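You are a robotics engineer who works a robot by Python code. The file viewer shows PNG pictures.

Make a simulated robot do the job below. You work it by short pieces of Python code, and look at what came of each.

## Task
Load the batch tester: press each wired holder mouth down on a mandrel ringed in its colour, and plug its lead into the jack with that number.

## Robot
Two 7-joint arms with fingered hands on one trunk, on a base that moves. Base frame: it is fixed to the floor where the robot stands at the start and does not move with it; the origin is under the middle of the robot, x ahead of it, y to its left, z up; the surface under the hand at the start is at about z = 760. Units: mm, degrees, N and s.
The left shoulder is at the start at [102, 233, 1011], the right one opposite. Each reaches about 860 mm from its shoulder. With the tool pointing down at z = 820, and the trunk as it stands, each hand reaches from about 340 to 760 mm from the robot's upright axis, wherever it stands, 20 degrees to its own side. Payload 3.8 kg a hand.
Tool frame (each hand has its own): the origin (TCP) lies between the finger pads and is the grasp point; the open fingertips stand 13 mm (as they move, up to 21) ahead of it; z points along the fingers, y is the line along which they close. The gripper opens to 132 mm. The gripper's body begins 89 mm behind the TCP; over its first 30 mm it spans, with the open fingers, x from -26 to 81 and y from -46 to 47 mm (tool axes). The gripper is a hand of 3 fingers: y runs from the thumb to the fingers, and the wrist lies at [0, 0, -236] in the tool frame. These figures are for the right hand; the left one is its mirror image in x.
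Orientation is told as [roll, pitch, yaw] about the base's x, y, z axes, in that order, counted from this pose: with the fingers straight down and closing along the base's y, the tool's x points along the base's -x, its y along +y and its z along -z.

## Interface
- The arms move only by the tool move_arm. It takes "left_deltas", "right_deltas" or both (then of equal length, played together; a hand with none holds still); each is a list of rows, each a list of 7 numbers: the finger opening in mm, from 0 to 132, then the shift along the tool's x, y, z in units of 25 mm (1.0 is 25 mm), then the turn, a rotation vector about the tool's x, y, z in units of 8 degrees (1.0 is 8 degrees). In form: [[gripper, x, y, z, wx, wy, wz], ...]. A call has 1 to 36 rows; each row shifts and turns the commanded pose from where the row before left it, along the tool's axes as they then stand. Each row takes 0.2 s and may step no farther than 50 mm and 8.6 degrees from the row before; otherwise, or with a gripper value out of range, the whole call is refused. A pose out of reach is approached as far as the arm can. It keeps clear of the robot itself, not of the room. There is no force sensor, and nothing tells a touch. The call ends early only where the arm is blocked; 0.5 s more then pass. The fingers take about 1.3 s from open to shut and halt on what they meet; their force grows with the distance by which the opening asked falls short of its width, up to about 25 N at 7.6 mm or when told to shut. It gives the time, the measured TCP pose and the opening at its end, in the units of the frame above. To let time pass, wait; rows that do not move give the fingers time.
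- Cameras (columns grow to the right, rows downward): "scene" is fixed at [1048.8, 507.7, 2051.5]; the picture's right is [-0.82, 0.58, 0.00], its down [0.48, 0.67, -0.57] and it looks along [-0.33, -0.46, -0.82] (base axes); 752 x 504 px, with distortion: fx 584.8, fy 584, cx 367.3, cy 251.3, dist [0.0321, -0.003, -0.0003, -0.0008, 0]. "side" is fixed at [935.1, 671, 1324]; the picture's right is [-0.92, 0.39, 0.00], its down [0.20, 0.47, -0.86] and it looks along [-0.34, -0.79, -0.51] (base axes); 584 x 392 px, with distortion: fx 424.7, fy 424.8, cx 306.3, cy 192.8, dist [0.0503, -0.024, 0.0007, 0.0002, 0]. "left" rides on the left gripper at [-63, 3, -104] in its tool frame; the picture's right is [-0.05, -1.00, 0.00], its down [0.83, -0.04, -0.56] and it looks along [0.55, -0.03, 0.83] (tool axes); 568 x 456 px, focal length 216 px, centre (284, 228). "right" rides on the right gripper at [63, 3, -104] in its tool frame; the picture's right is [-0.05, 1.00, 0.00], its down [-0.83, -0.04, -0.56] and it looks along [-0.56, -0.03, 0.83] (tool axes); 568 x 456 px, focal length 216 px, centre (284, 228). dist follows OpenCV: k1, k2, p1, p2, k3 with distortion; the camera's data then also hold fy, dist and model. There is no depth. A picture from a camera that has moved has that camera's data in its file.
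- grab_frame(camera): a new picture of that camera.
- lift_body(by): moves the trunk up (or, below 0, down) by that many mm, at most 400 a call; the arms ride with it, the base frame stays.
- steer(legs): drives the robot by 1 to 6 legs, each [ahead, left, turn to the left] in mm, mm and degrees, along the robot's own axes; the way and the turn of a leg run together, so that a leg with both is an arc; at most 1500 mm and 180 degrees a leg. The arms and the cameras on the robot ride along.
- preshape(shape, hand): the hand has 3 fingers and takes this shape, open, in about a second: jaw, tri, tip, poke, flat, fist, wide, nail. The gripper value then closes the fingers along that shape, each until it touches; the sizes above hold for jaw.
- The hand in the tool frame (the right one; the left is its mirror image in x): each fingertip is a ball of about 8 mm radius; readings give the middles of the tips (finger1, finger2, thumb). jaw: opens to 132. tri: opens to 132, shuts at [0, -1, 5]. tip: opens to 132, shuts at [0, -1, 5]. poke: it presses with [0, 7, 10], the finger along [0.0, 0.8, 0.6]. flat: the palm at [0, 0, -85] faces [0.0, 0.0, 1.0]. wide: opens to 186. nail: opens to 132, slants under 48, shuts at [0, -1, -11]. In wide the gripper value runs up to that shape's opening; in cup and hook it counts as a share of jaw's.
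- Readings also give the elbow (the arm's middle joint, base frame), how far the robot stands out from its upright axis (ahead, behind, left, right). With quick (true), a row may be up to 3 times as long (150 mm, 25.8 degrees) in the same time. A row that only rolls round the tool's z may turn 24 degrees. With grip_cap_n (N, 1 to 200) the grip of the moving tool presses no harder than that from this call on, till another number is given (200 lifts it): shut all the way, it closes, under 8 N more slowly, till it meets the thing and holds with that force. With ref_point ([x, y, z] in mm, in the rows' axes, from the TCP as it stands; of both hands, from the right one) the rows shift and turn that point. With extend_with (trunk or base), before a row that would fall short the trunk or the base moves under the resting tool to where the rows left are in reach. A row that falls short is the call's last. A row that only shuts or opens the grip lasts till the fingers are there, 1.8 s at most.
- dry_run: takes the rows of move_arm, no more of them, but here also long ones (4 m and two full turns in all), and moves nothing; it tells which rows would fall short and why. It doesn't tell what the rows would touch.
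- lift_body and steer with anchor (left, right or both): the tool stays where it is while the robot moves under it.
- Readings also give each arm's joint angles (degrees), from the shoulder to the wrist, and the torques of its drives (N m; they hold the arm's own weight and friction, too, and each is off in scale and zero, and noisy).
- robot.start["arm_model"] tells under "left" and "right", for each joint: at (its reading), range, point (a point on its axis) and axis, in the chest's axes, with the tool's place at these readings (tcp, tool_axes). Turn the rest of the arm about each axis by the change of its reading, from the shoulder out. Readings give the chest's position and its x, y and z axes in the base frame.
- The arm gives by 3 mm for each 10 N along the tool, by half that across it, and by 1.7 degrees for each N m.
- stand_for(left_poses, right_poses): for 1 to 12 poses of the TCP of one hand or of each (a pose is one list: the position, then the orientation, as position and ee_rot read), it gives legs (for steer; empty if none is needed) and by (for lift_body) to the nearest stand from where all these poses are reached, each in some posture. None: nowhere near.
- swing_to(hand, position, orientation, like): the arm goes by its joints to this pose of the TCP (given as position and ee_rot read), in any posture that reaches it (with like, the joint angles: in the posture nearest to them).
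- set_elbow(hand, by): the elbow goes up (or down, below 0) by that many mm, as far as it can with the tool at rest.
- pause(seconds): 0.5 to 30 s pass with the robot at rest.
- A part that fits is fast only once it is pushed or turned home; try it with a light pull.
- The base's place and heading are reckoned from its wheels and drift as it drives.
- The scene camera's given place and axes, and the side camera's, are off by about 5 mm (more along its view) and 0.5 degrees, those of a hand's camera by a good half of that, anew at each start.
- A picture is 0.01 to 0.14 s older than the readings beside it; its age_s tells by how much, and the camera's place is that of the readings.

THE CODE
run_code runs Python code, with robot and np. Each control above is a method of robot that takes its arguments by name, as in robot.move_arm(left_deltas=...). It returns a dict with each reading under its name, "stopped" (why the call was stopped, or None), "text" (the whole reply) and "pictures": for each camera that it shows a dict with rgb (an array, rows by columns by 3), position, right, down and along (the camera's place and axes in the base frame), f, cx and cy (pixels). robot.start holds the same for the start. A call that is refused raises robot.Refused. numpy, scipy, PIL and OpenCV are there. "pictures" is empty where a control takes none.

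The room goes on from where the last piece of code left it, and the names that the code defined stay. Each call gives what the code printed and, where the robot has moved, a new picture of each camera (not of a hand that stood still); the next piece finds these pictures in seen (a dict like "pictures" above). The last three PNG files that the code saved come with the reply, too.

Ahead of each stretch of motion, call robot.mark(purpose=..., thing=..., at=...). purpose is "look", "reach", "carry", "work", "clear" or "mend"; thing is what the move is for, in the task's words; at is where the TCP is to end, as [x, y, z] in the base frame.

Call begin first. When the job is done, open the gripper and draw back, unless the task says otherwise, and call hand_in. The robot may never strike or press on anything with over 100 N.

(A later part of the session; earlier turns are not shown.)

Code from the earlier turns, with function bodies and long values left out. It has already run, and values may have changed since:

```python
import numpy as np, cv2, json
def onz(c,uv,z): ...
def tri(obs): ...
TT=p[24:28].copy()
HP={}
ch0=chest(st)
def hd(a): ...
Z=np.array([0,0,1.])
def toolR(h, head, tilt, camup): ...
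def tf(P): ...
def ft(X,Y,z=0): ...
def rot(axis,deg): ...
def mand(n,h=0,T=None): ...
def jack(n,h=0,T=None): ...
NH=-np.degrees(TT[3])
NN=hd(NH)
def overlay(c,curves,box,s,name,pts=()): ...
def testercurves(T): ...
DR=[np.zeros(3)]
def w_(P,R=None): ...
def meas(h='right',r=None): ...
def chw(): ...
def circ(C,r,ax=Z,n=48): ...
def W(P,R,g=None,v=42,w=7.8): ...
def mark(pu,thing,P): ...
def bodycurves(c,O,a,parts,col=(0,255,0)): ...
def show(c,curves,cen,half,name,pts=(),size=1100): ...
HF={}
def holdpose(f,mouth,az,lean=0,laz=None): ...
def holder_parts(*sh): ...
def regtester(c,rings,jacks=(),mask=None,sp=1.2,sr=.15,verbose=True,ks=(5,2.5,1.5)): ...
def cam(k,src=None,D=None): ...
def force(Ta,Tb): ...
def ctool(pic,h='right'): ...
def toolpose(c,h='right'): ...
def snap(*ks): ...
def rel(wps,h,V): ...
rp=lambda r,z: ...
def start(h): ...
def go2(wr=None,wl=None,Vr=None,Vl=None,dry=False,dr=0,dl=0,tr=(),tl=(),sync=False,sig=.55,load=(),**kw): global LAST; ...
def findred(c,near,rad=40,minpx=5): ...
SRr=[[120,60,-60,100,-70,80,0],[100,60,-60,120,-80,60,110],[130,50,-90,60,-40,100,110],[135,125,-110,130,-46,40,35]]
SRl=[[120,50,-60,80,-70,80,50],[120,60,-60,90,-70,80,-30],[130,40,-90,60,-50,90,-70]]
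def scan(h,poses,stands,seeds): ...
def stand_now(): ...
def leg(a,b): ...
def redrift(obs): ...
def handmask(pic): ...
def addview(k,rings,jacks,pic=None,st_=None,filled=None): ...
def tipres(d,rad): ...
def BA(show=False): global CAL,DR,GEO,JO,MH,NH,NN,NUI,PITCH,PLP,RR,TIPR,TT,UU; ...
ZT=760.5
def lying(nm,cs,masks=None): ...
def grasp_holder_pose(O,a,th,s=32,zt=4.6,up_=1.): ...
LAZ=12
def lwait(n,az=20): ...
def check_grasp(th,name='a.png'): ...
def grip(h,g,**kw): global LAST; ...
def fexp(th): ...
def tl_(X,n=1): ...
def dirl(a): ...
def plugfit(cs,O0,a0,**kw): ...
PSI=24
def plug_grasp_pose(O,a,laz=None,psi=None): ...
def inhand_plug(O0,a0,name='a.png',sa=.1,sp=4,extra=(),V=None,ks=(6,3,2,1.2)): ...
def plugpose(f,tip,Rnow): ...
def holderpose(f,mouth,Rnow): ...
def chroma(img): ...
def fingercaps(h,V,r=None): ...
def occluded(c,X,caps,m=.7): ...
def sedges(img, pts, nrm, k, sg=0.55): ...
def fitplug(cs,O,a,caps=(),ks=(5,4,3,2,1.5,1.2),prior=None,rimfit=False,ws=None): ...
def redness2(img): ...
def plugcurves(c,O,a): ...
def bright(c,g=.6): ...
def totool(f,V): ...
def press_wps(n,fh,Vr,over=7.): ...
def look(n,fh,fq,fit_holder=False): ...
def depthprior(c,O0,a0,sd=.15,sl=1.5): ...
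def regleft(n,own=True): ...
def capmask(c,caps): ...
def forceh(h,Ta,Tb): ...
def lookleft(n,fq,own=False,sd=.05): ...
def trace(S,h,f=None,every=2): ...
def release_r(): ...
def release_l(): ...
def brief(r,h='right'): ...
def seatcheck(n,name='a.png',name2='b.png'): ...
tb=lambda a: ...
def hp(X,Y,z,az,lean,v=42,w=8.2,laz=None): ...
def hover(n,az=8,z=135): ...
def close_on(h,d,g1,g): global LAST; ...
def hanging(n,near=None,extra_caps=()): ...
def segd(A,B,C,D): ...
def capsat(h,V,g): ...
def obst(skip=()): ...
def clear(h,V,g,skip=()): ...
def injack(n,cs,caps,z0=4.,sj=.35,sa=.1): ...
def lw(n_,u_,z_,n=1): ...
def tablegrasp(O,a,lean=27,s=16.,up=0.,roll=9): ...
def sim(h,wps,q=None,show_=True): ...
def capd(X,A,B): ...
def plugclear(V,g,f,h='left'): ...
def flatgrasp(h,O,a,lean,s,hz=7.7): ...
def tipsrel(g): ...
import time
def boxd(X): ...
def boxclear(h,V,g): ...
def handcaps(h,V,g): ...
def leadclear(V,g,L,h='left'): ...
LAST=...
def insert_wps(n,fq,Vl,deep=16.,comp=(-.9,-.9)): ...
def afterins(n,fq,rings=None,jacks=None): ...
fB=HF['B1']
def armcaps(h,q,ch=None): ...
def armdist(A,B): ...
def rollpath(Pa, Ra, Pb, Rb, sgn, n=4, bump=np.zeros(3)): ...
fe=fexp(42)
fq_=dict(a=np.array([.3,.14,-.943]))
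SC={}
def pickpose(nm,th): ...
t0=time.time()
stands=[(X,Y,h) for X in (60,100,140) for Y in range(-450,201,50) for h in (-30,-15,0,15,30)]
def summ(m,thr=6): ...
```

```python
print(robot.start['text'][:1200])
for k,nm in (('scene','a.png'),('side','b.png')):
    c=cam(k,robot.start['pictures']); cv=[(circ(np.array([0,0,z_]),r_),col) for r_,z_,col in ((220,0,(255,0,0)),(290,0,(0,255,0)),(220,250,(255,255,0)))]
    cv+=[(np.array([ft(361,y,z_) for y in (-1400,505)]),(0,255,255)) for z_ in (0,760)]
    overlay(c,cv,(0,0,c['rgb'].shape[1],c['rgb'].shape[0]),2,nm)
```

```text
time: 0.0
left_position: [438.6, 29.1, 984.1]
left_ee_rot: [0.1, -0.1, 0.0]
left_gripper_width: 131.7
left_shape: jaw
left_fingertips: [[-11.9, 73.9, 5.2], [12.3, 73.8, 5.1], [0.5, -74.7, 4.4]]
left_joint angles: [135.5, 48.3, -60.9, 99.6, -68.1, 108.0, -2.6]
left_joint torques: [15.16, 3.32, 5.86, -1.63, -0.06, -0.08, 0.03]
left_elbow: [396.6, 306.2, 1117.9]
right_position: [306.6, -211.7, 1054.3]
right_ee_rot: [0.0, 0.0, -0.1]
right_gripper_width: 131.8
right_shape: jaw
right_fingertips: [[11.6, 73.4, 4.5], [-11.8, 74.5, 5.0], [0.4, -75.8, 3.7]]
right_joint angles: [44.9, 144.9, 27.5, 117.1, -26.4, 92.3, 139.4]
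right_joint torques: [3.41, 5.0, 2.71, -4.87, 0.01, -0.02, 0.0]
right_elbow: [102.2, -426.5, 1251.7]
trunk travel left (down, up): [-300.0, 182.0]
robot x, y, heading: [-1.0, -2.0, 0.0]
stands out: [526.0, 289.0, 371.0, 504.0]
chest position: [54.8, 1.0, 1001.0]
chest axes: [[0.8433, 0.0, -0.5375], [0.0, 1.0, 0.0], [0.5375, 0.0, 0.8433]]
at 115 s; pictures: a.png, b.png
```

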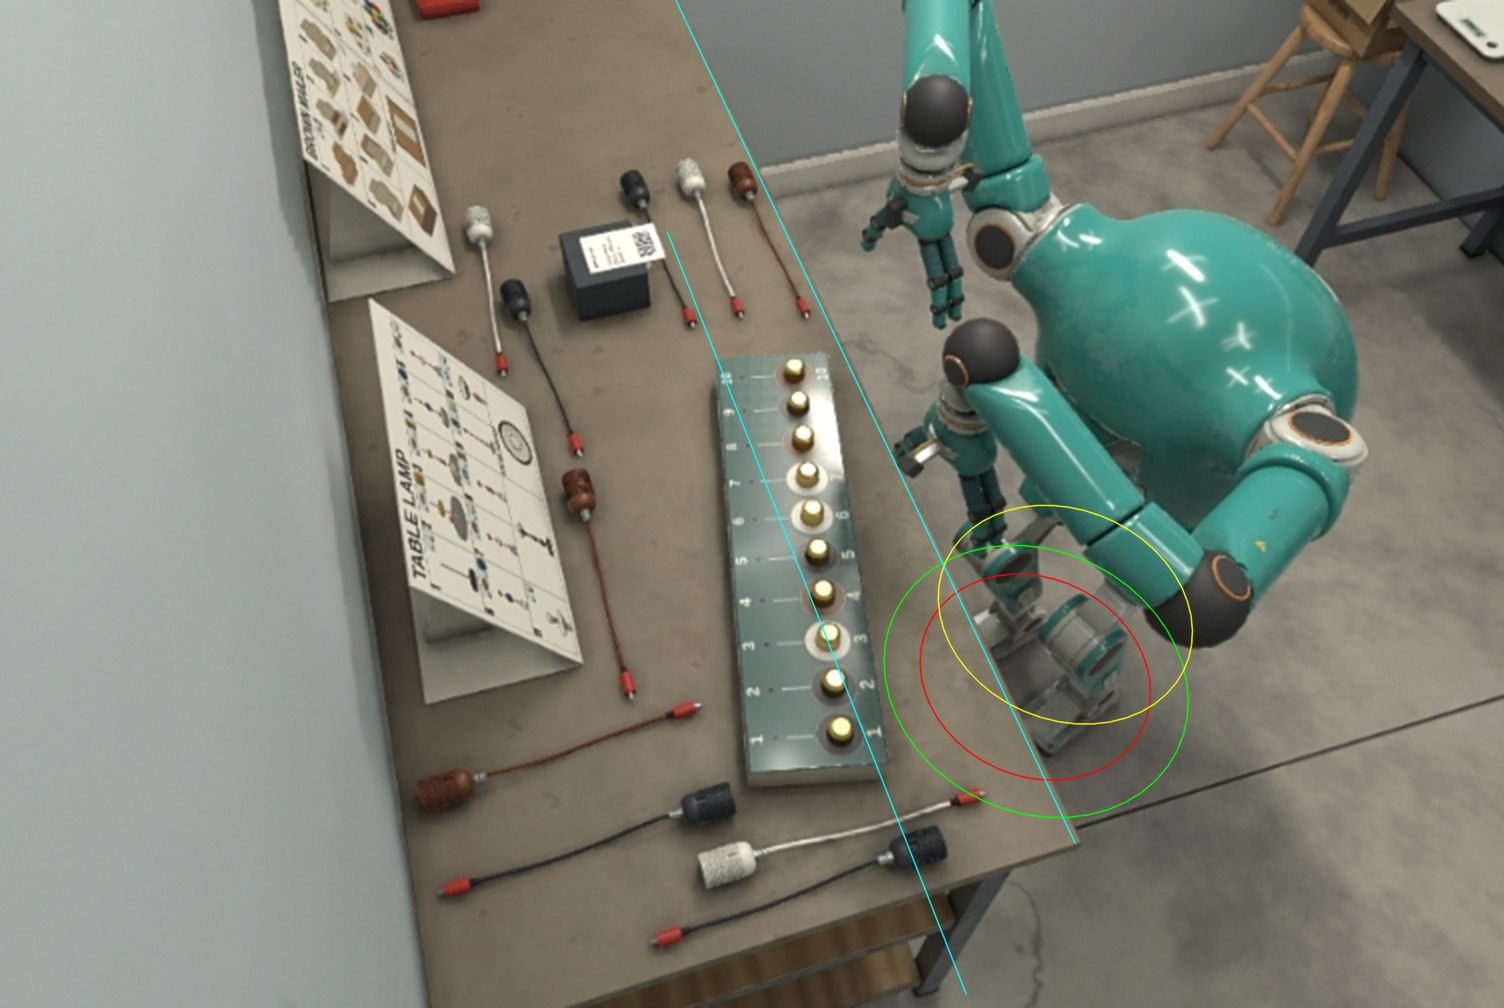

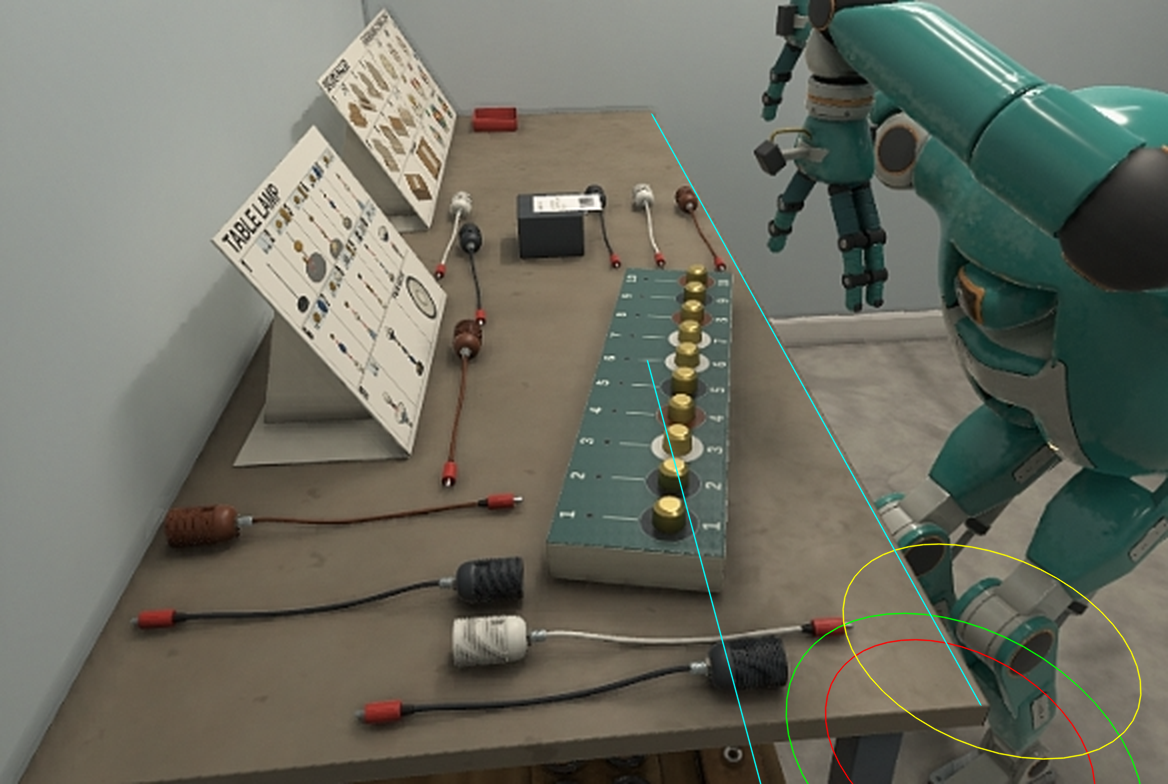

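```python
cS=cam('scene',robot.start['pictures']); cD=cam('side',robot.start['pictures'])
print('L knee outer hub',tri([(cS,np.array([1104,662])/2),(cD,np.array([1033,657])/2)]))
print('R knee inner hub',tri([(cS,np.array([1024,572])/2),(cD,np.array([928,552])/2)]))
print('toe',onz(cS,np.array([1040,748])/2,10),onz(cS,np.array([1058,756])/2,10),'leg foot',tf(onz(cS,np.array([926,994])/2,0)))
st=[(X,Y,h) for X in (90,110,130) for Y in (100,150,200,250) for h in (25,32,40)]
m=scan('right',[pickpose('B1',44)],st,SRr)[:,0]; print([(s,round(v)) for s,v in zip(st,m)])
st2=[(X,Y,h) for X in (60,80,100,120) for Y in (-340,-310,-280,-250,-220) for h in (3,8,13)]
cols={}
for nm,th in (('K3',44),('W2',44),('W3',40)): cols[nm]=scan('right',[pickpose(nm,th)],st2,SRr)[:,0]
for n in (4,5,6,7):
    cols['p%d'%n]=scan('right',[holdpose(fe,mand(n,0),NH+62)],st2,SRr)[:,0]
cols['l4']=scan('left',[plugpose(fq_,jack(4,-10),toolR('left',NH+180+25,20,False))],st2,SRl)[:,0]
cols['l7']=scan('left',[plugpose(fq_,jack(7,-10),toolR('left',NH+180+25,20,False))],st2,SRl)[:,0]
M=np.array(list(cols.values())); print(list(cols))
for i in np.argsort(-M.min(0))[:10]: print(st2[i],M[:,i].round())
```

```text
L knee outer hub (array([108.34, 154.63, 411.5 ]), [array([0.6, 0. ]), array([-0.7, -0.1])])
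R knee inner hub (array([126.68, -27.2 , 450.73]), [array([-1.2,  0.1]), array([ 1.4, -0.1])])
toe [103.8  127.21  10.  ] [ 87.27 157.42  10.  ] leg foot [423.39 487.03   0.  ]
[((90, 100, 25), -8), ((90, 100, 32), 21), ((90, 100, 40), 46), ((90, 150, 25), -1), ((90, 150, 32), 41), ((90, 150, 40), 47), ((90, 200, 25), 34), ((90, 200, 32), 47), ((90, 200, 40), 47), ((90, 250, 25), 44), ((90, 250, 32), 47), ((90, 250, 40), 48), ((110, 100, 25), -3), ((110, 100, 32), 39), ((110, 100, 40), 46), ((110, 150, 25), 34), ((110, 150, 32), 46), ((110, 150, 40), 47), ((110, 200, 25), 47), ((110, 200, 32), 46), ((110, 200, 40), 47), ((110, 250, 25), 47), ((110, 250, 32), 47), ((110, 250, 40), 47), ((130, 100, 25), 30), ((130, 100, 32), 45), ((130, 100, 40), 46), ((130, 150, 25), 46), ((130, 150, 32), 45), ((130, 150, 40), 45), ((130, 200, 25), 46), ((130, 200, 32), 46), ((130, 200, 40), 44), ((130, 250, 25), 46), ((130, 250, 32), 46), ((130, 250, 40), 44)]
['K3', 'W2', 'W3', 'p4', 'p5', 'p6', 'p7', 'l4', 'l7']
(80, -280, 8) [17.  9.  4. 21. 19. 18. 17. 15. 21.]
(80, -250, 13) [20. 26.  4. 19. 17. 16. 12. 15. 20.]
(100, -310, 3) [18. 11.  4. 10. 19. 17. 17. 15. 20.]
(80, -310, 8) [16. 11.  4. 16. 19. 18. 17. 14. 20.]
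(100, -280, 3) [17.  9.  4. 15. 19. 18. 10. 16. 21.]
(80, -280, 13) [19. 25.  4. 19. 17. 16. 15. 14. 20.]
(100, -250, 3) [18.  9.  5. 20. 19. 18.  4. 16. 22.]
(100, -250, 8) [20. 26.  3. 18. 17. 16.  3. 16. 22.]
(100, -280, 13) [18. 23.  2. 17. 16. 14.  8. 15. 21.]
(100, -340, 8) [15. 21.  1.  9. 18. 16. 15. 15. 20.]
at 115 s; pictures: none, as the robot has not moved
```

```python
S1=(105,170,32); S2=(85,-265,10)
def xfer(P,R,a,b):
    # pose that the tool must have at stand b so that it has (P,R) at stand a
    Q=rot(Z,b[2]-a[2]); return ft(b[0],b[1])+Q@(P-ft(a[0],a[1])),Q@R
Pg,Rg,head=grasp_holder_pose(fB['O'],fB['a'],44)
Pt,Rt=xfer(ft(720,150,1020),Rg,S1,stand_now()); print(tf(Pt))
P,R=meas(); wr=[W(Pt,Rt,48,v=30,w=7.5)]
P,R=meas('left'); wl=[W(P,R,0,v=6),W(P+Z*.5,R,27,v=10),W(P+NN*38+Z*32,R,32,v=22),W(ft(715,300,930),toolR('left',NH+190,10,False),34,v=36),W(ft(700,300,1010),toolR('left',NH+190,4,False),34,v=30)]
S=go2(wr,wl,dry=True); trace(S,'left',every=2); trace(S,'right',every=4)
print([clear('left',s[:2],s[2],(1,))[0][0][0] for s in S['left']])
```

```text
[ 408.05  174.82 1020.  ]
17 rows ['every row is in reach']
0 tcp [652. 304. 824.] wrist [ 731.  269. 1043.] elbow [ 955.  468. 1054.] [127  40 -81  86 -62  77  58] 0.0
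2 tcp [656. 303. 830.] wrist [ 735.  268. 1050.] elbow [ 957.  469. 1056.] [127  40 -81  86 -62  77  57] 0.0
4 tcp [683. 297. 855.] wrist [ 761.  263. 1076.] elbow [ 969.  478. 1068.] [129  43 -80  85 -60  81  54] 0.0
6 tcp [708. 299. 914.] wrist [ 758.  288. 1145.] elbow [ 973.  493. 1111.] [136  47 -79  88 -63  87  51] 0.0
8 tcp [706. 300. 976.] wrist [ 733.  299. 1211.] elbow [ 949.  496. 1150.] [144  44 -78  83 -62  94  50] 0.0
10 tcp [ 700.  300. 1010.] wrist [ 716.  299. 1245.] elbow [ 928.  497. 1170.] [148  41 -78  78 -61  99  50] 0.0
12 tcp [ 700.  300. 1010.] wrist [ 716.  299. 1245.] elbow [ 928.  497. 1171.] [148  41 -79  78 -61  99  50] 0.0
14 tcp [ 700.  300. 1010.] wrist [ 716.  299. 1245.] elbow [ 928.  498. 1172.] [148  41 -79  78 -61  99  50] 0.0
16 tcp [ 700.  300. 1010.] wrist [ 716.  299. 1245.] elbow [ 927.  498. 1172.] [149  41 -79  78 -60  99  49] 0.0
0 tcp [546. 285. 987.] wrist [ 386.  280. 1160.] elbow [ 123.  410. 1102.] [130 105 -75 123 -48  60  62] 0.0
4 tcp [511. 256. 995.] wrist [ 410.  269. 1208.] elbow [ 150.  383. 1113.] [134  98 -71 115 -58  81  47] 0.0
8 tcp [ 474.  227. 1004.] wrist [ 434.  285. 1230.] elbow [ 168.  370. 1122.] [138  94 -70 115 -72  95  30] 0.0
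12 tcp [ 437.  198. 1013.] wrist [ 442.  314. 1218.] elbow [ 164.  374. 1124.] [139  95 -70 122 -88 101  10] 0.0
16 tcp [ 408.  175. 1020.] wrist [ 428.  338. 1190.] elbow [ 143.  392. 1116.] [ 137  100  -71  130 -102   99   -7] 0.0
[np.float64(16.6), np.float64(16.4), np.float64(13.5), np.float64(23.8), np.float64(37.3), np.float64(57.2), np.float64(85.2), np.float64(111.1), np.float64(133.9), np.float64(154.7), np.float64(162.1), np.float64(162.1), np.float64(162.1), np.float64(162.1), np.float64(162.1), np.float64(162.1), np.float64(162.1)]
at 115 s; pictures: scene, side
```

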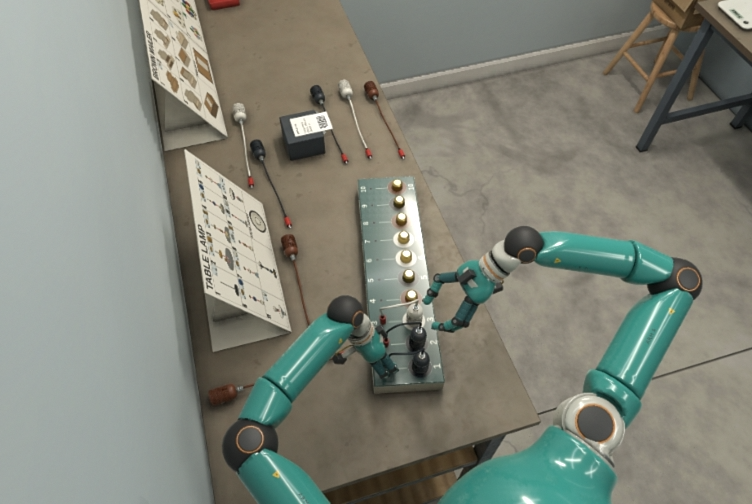

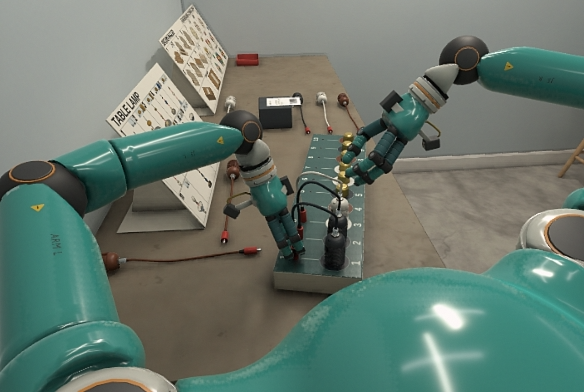

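```python
mark('clear','plug of the black lead in jack 1',wl[-1]['P']); S=go2(wr,wl)
snap(); cl=cam('left'); cl=regtester(cl,[1,2,3,4,5],[4,5],mask=capmask(cl,fingercaps('left',toolpose(cl,'left')))); cr=cam('right'); cr=regtester(cr,[1,2,3,4,5,6],[4,5,6],mask=capmask(cr,fingercaps('right',toolpose(cr))))
def seated(c_,ns): return sum([plugcurves(c_,jack(n),Z)+bodycurves(c_,mand(n),Z,holder_parts()) for n in ns],[])
for c_,nm,hh in ((cl,'a.png',(130,90)),(cr,'b.png',(130,100)),(cam('side'),'c.png',(50,50))): show(bright(c_,.75),seated(c_,(1,2,3)),jack(2,20)-NN*30,hh,nm,size=1100)
```

```text
t 118.2 P [ 439.6   42.9 1016.3] grip 47.5 q [ 138  100  -72  130 -102   99   -7] stopped None
   elbow(tf) [ 141.  394. 1116.]
   right rows 17 off [-2.3 -0.3 -3.7] [ 0.03 -0.17 -0.07]
t 118.2 P [ 756.4   73.5 1011.4] grip 33.9 q [149  41 -78  78 -61 100  50] stopped None
   elbow(tf) [ 926.  494. 1167.]
   left rows 17 off [-1.5 -0.8  1.4] [-0.05 -0.41  0.24]
reg: shift [ 0.38  0.05 -0.6 ] rot [-0.05  0.04 -0.05] n 95 [5] med 0.085 jack res [-0.26 -0.16]
reg: shift [-0.4   0.38  0.47] rot [ 0.08 -0.05 -0.07] n 48 [4, 5, 6] med 0.115 jack res [-0.04 -0.13  0.04  0.    0.06  0.01]
at 118 s; pictures: scene, right, left, side, a.png, b.png, c.png
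```

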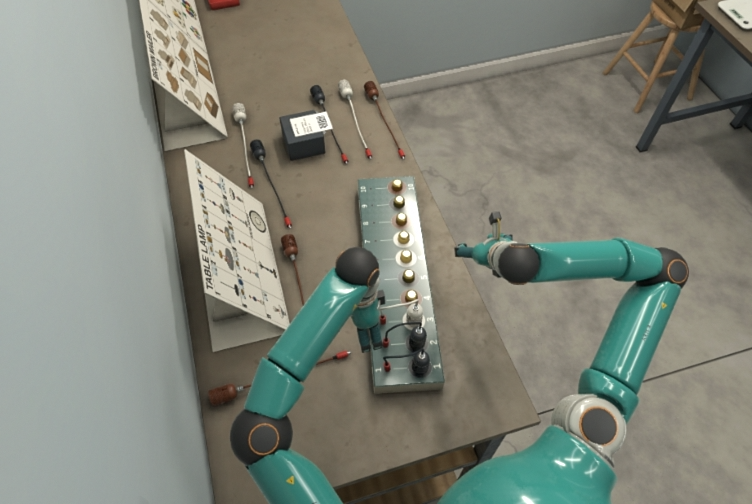

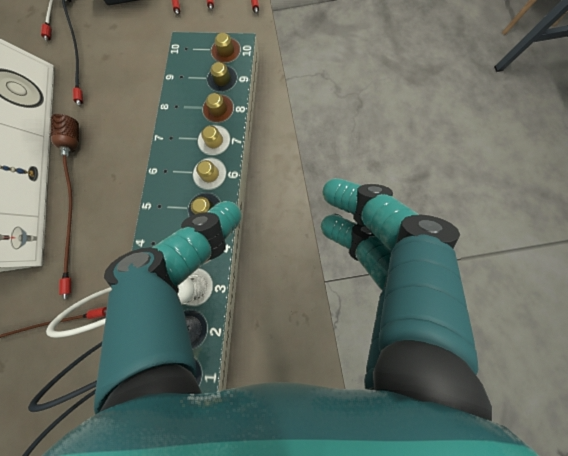

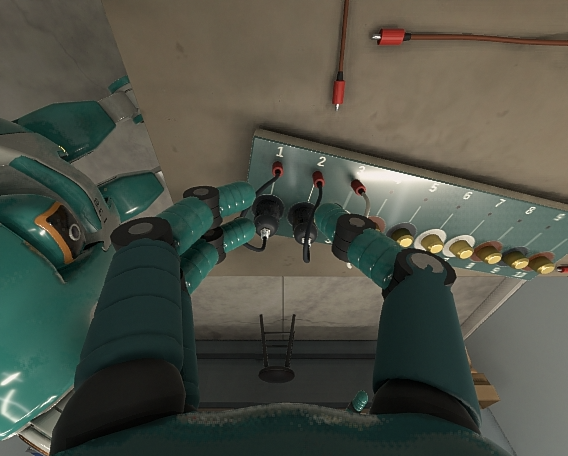

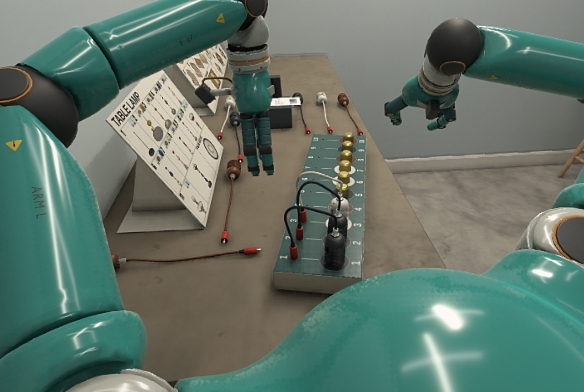

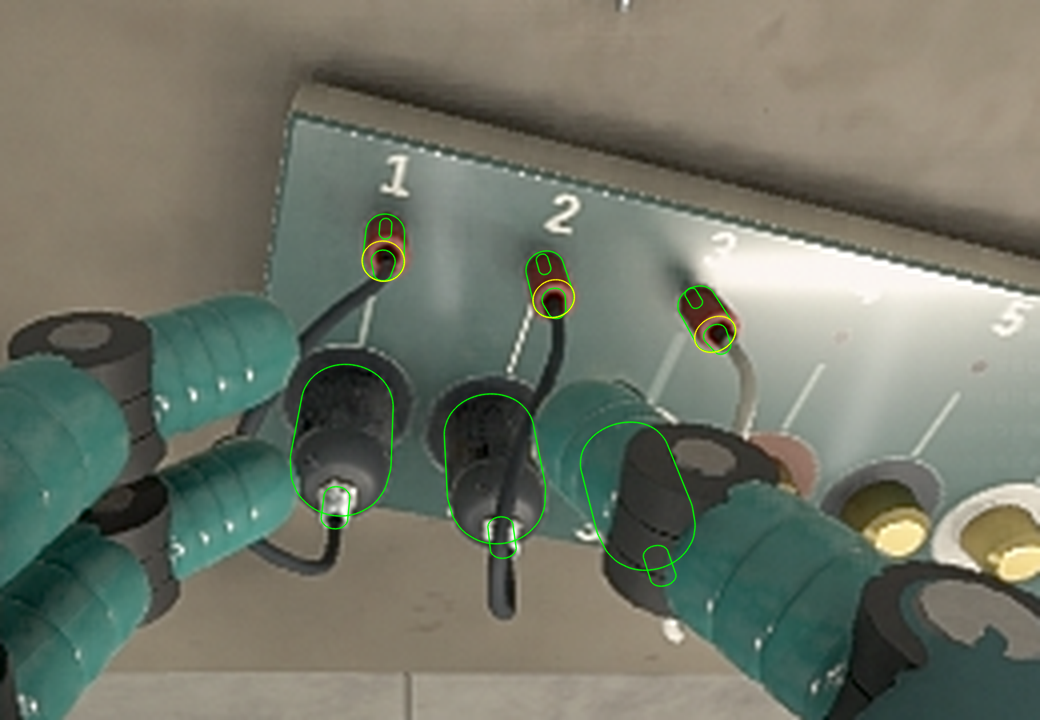

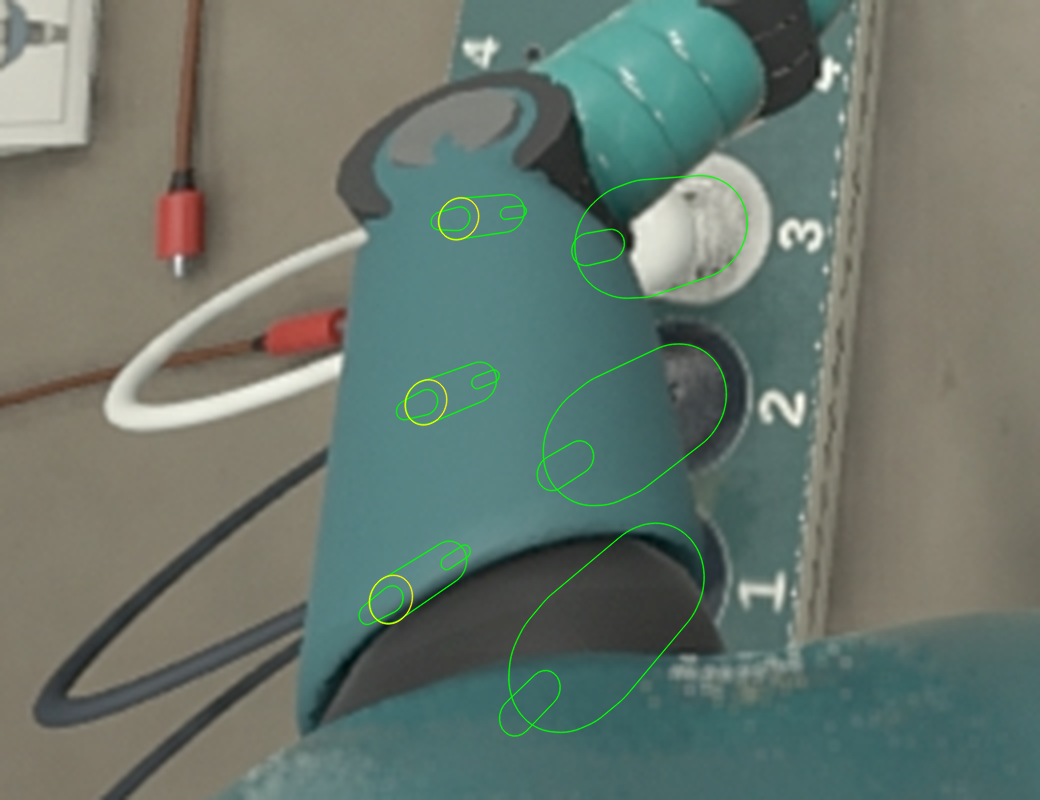

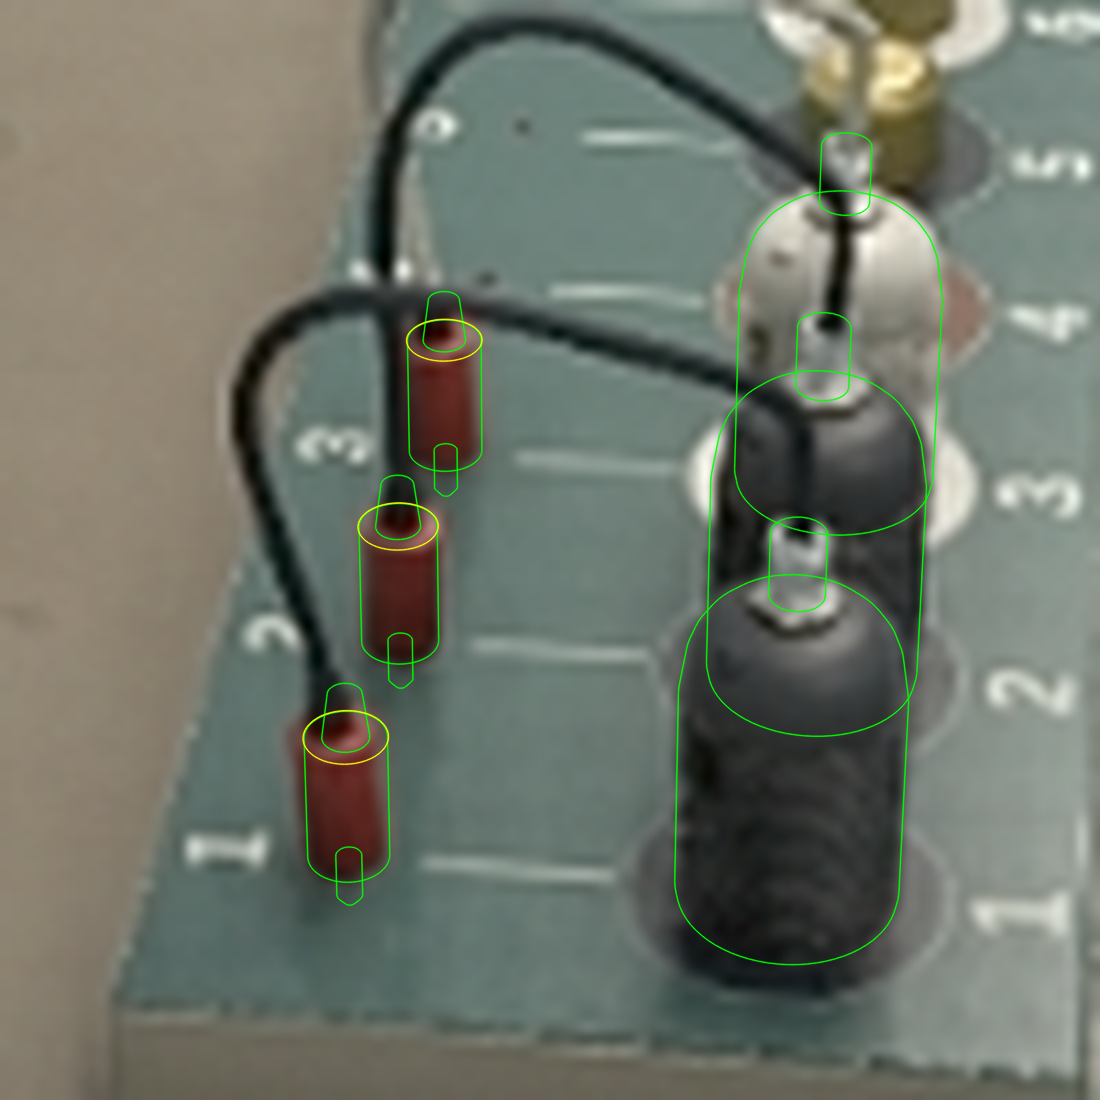

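```python
cs=[cl,cam('side'),cam('scene')]
for n in (1,2,3): f=injack(n,cs,[],z0=.5)
f=injack(1,cs,[],z0=.5)
for i,(nm,hh) in enumerate((('a.png',16),('b.png',16),('c.png',14))): show(bright(cs[i],.75),plugcurves(cs[i],jack(1),Z),jack(1,12),hh,nm,size=640)
```

```text
O [714.45  96.42 812.41] a [ 0.05 -0.06  1.  ] sh [7.1 4. ] n 76 med 0.14 inl 1.0 sd [0.18 0.16 0.58 0.65 0.74]
  front [ 0.47 -0.32  2.58] rim [ 2.31 -1.09 27.7 ] axis [ 4.2  -1.74]
O [683.49  45.34 812.23] a [-0.03  0.01  1.  ] sh [7.1 4. ] n 69 med 0.16 inl 1.0 sd [0.21 0.18 0.6  0.87 0.88]
  front [-0.21 -0.04  2.41] rim [-0.89 -0.2  27.6 ] axis [-1.55 -0.35]
O [653.15  -6.57 812.87] a [ 0.05 -0.05  1.  ] sh [7.1 4. ] n 67 med 0.18 inl 1.0 sd [0.24 0.22 0.67 1.06 0.92]
  front [ 0.05 -0.16  3.04] rim [ 1.81 -0.69 28.17] axis [ 4.01 -1.2 ]
O [714.45  96.42 812.41] a [ 0.05 -0.06  1.  ] sh [7.1 4. ] n 76 med 0.14 inl 1.0 sd [0.18 0.16 0.58 0.65 0.74]
  front [ 0.47 -0.32  2.58] rim [ 2.31 -1.09 27.7 ] axis [ 4.2  -1.74]
at 118 s; pictures: a.png, b.png, c.png
```

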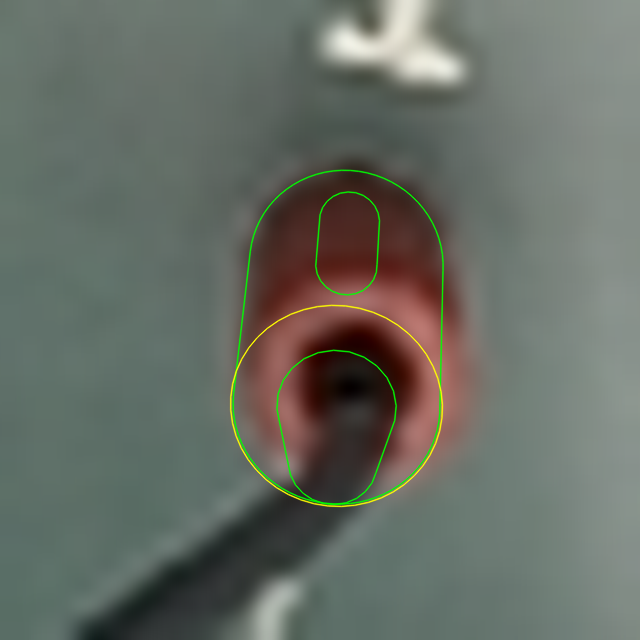

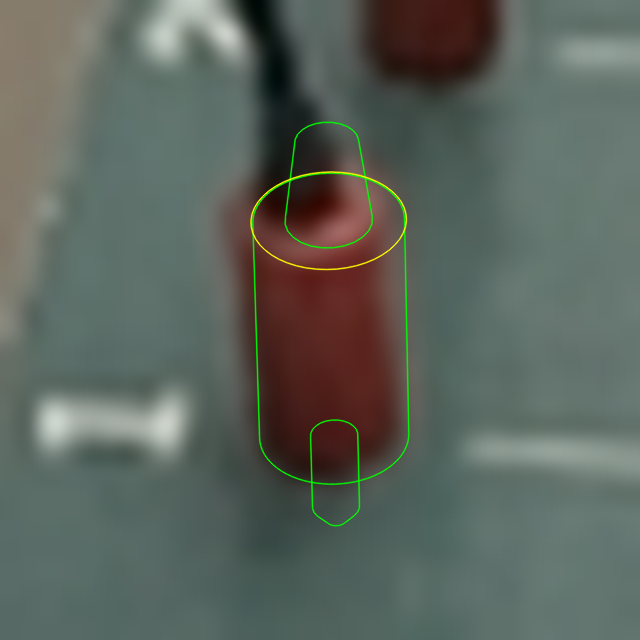

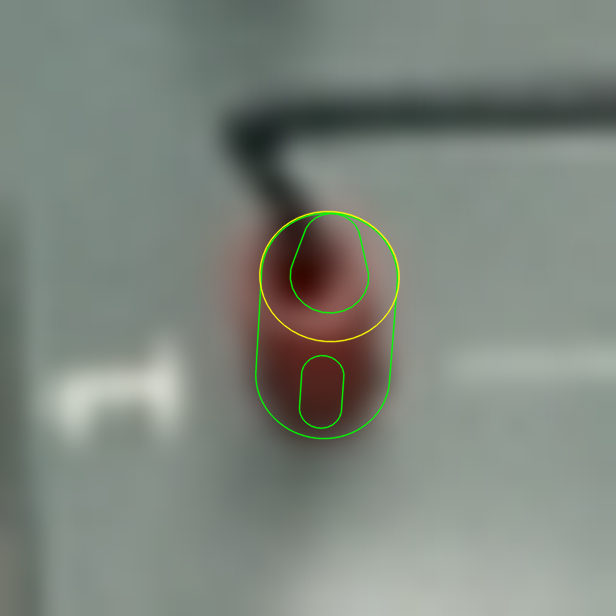

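```python
def arcs(a,lg,n=8):
    out=[]
    for t in np.linspace(0,1,n+1)[1:]:
        th=lg[2]*t; d=rot(Z,a[2]+th/2)@np.array([lg[0],lg[1],0])*t*np.sinc(th/360); out.append((a[0]+d[0],a[1]+d[1],a[2]+th))
    return out
def route(pts,n=4):
    a=stand_now(); legs=[]; s0=a.copy()
    for b_ in pts:
        lg=leg(a,b_); legs.append(lg)
        for s in arcs(a,lg,n):
            d=np.hypot(max(361-s[0],0),max(s[1]-505,0)); h_={h:tf(xfer(*meas(h),s,s)[0]) for h in ()}
            mv=lambda X:tf(ft(s[0],s[1])+rot(Z,s[2]-s0[2])@(X-ft(s0[0],s0[1]))).round()
            print(np.round(s),'table dist',round(d),'R',mv(meas()[0]),'Relb',mv(w_(LAST['right_elbow'])),'L',mv(meas('left')[0]),'Lelb',mv(w_(LAST['left_elbow'])))
        a=np.array(b_,float)
    print(legs); return legs
legs=route([(150,680,-25),S1],6)
```

```text
[485. 780. -63.] table dist 275 R [ 415.  167. 1016.] Relb [ 123.  351. 1116.] L [ 689.  329. 1011.] Lelb [ 889.  552. 1167.]
[414. 778. -55.] table dist 273 R [ 424.  161. 1016.] Relb [ 111.  305. 1116.] L [ 675.  357. 1011.] Lelb [ 844.  605. 1167.]
[344. 766. -48.] table dist 262 R [ 435.  156. 1016.] Relb [ 105.  259. 1116.] L [ 657.  384. 1011.] Lelb [ 792.  651. 1167.]
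[275. 746. -40.] table dist 256 R [ 445.  153. 1016.] Relb [ 105.  211. 1116.] L [ 636.  408. 1011.] Lelb [ 736.  691. 1167.]
[211. 717. -33.] table dist 260 R [ 456.  152. 1016.] Relb [ 112.  165. 1116.] L [ 612.  429. 1011.] Lelb [ 674.  722. 1167.]
[150. 680. -25.] table dist 274 R [ 467.  151. 1016.] Relb [ 124.  119. 1116.] L [ 586.  447. 1011.] Lelb [ 609.  745. 1167.]
[107. 602. -16.] table dist 272 R [ 508.  133. 1016.] Relb [ 174.   45. 1116.] L [ 576.  444. 1011.] Lelb [ 549.  742. 1167.]
[ 78. 518.  -6.] table dist 283 R [ 550.  122. 1016.] Relb [ 236.  -20. 1116.] L [ 566.  440. 1011.] Lelb [ 490.  730. 1167.]
[ 63. 431.   4.] table dist 298 R [ 594.  118. 1016.] Relb [ 307.  -74. 1116.] L [ 557.  434. 1011.] Lelb [ 435.  707. 1167.]
[ 62. 342.  13.] table dist 299 R [ 638.  121. 1016.] Relb [ 387. -116. 1116.] L [ 549.  426. 1011.] Lelb [ 383.  676. 1167.]
[ 77. 254.  22.] table dist 284 R [ 681.  131. 1016.] Relb [ 472. -144. 1116.] L [ 543.  418. 1011.] Lelb [ 338.  637. 1167.]
[105. 170.  32.] table dist 256 R [ 721.  148. 1016.] Relb [ 561. -157. 1116.] L [ 538.  409. 1011.] Lelb [ 300.  590. 1167.]
[[-211.43707687680347, -370.7991210061074, 45.02214313390971], [-79.27992550312828, -527.7990377207517, 57.0]]
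at 118 s; pictures: none, as the robot has not moved
```

```python
mark('reach','brown wired holder',Pg)
LAST=robot.steer(legs=legs); DR.append(DR[-1].copy()); print(LAST['time'],LAST['robot x, y, heading'],stand_now(),LAST['stopped']); snap()
overlay(cam('right'),testercurves(TT),(0,0,568,456),2,'a.png'); overlay(cam('left'),testercurves(TT),(0,0,568,456),2,'b.png')
```

```text
126.9 [143.0, 141.1, 16.0] [124.13 155.91  36.98] None
at 127 s; pictures: scene, right, left, side, a.png, b.png
```

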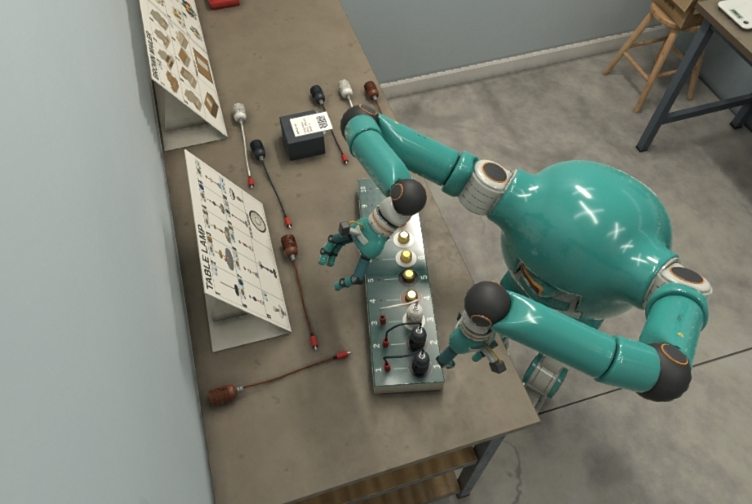

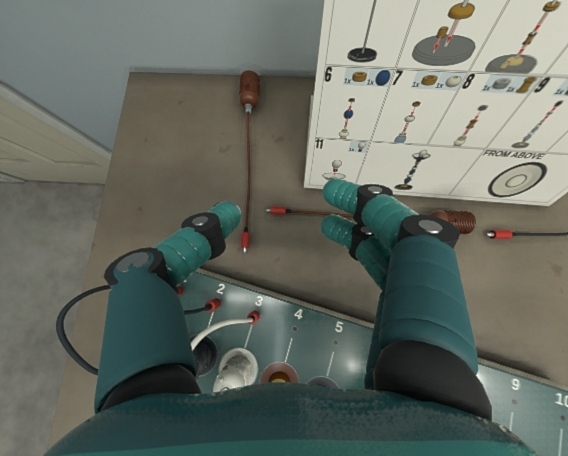

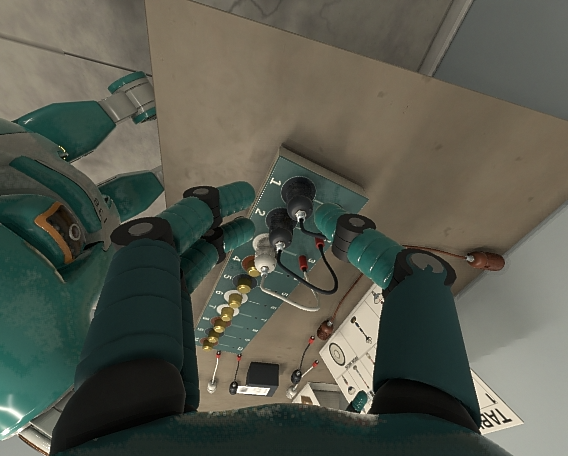

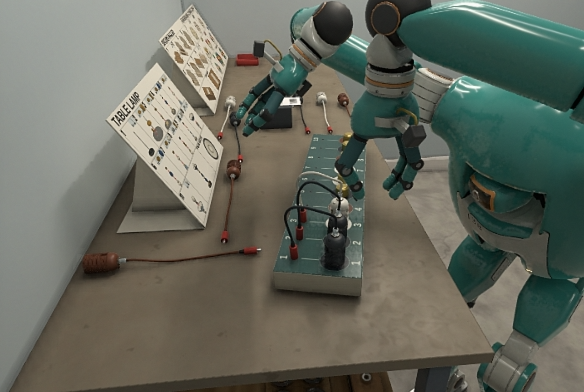

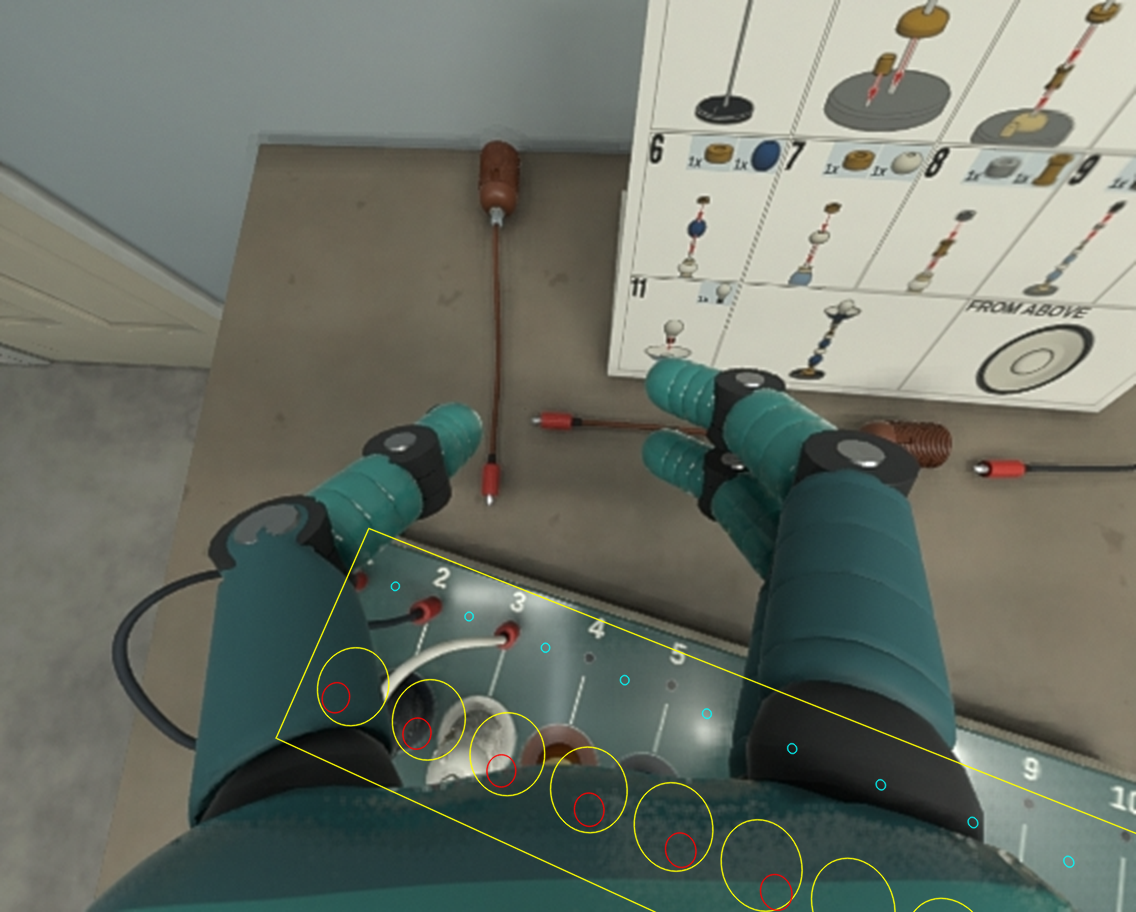

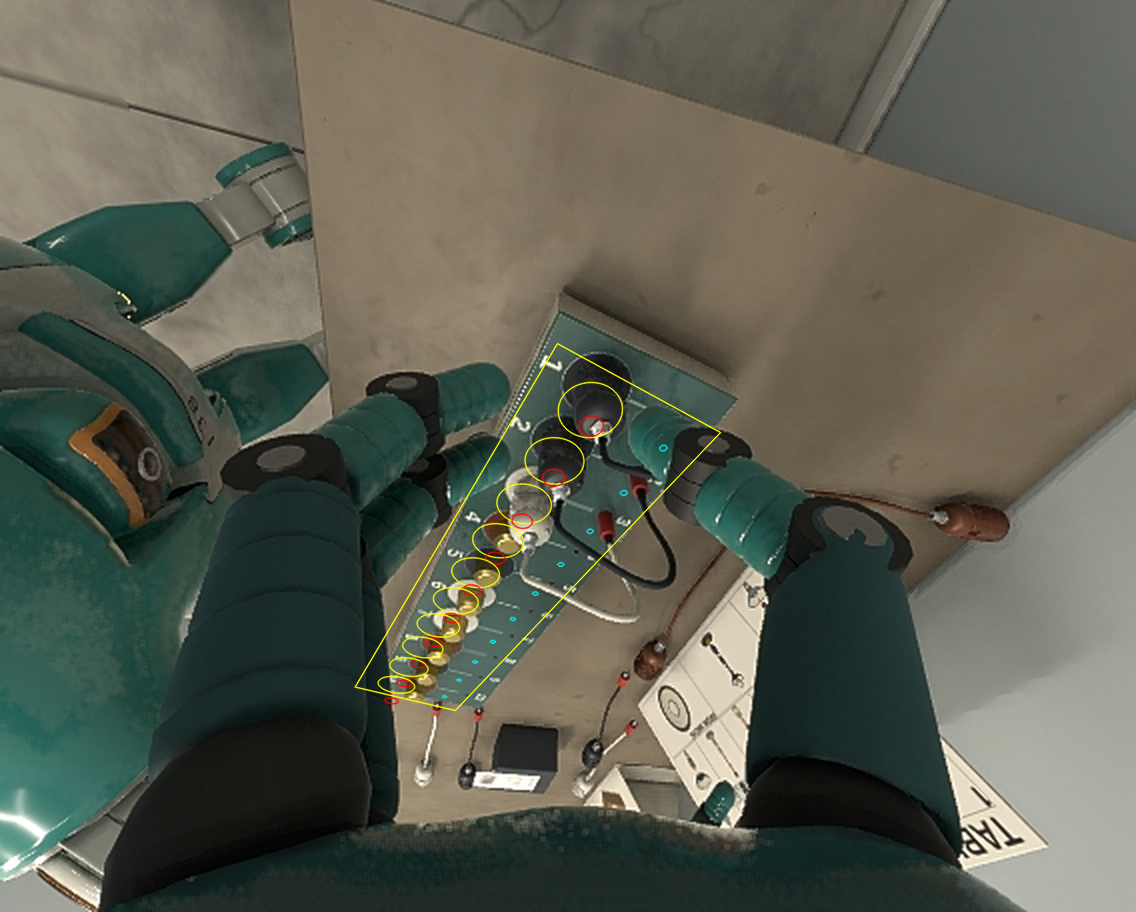

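```python
q2=lambda u,v:(np.array([u,v])+.5)/2-.5
redrift([('right',jack(4),q2(589,658)),('right',jack(5),q2(671,685)),('right',jack(9),q2(1028,803)),('right',jack(10),q2(1126,835))]); print(stand_now())
overlay(cam('left'),testercurves(TT),(150,130,400,380),4,'b.png')
cr=cam('right'); cr=regtester(cr,[4],[4,5,9,10],mask=capmask(cr,fingercaps('right',toolpose(cr))))
fB=lying('B1',[cr,cam('side'),cam('scene')]); HF['B1']=fB; print(tf(fB['O']))
show(bright(cr,.8),bodycurves(cr,fB['O'],fB['a'],holder_parts()),fB['O']+fB['a']*30,40,'a.png',pts=fB['E'][0],size=640)
cw=[np.array([ft(x,y,ZT) for y in (100,505)]) for x in (1077,)]; overlay(cr,[(c_,(0,255,0)) for c_ in cw]+[(np.array([ft(840,125,ZT),ft(988,125,1021)]),(255,0,0))],(100,0,400,220),3,'c.png')
```

```text
drift [ 13.89 -20.31  -0.39] res 0.28
[114.22 161.94  33.21]
reg: shift [-0.2   0.13 -0.31] rot [0.02 0.03 0.07] n 23 [4, 5] med 0.09 jack res [-0.29 -0.09 -0.1  -0.06]
O [1076.14  -83.99  776.98] a [-0.97  0.25 -0.  ] sh [] n 204 med 0.37 inl 0.85 sd [0.26 0.26 0.25 0.34 0.34]
  moved [ 0.05 -3.43 -1.83] head -14.6
[1051.17  245.34  776.98]
at 127 s; pictures: b.png, a.png, c.png
```

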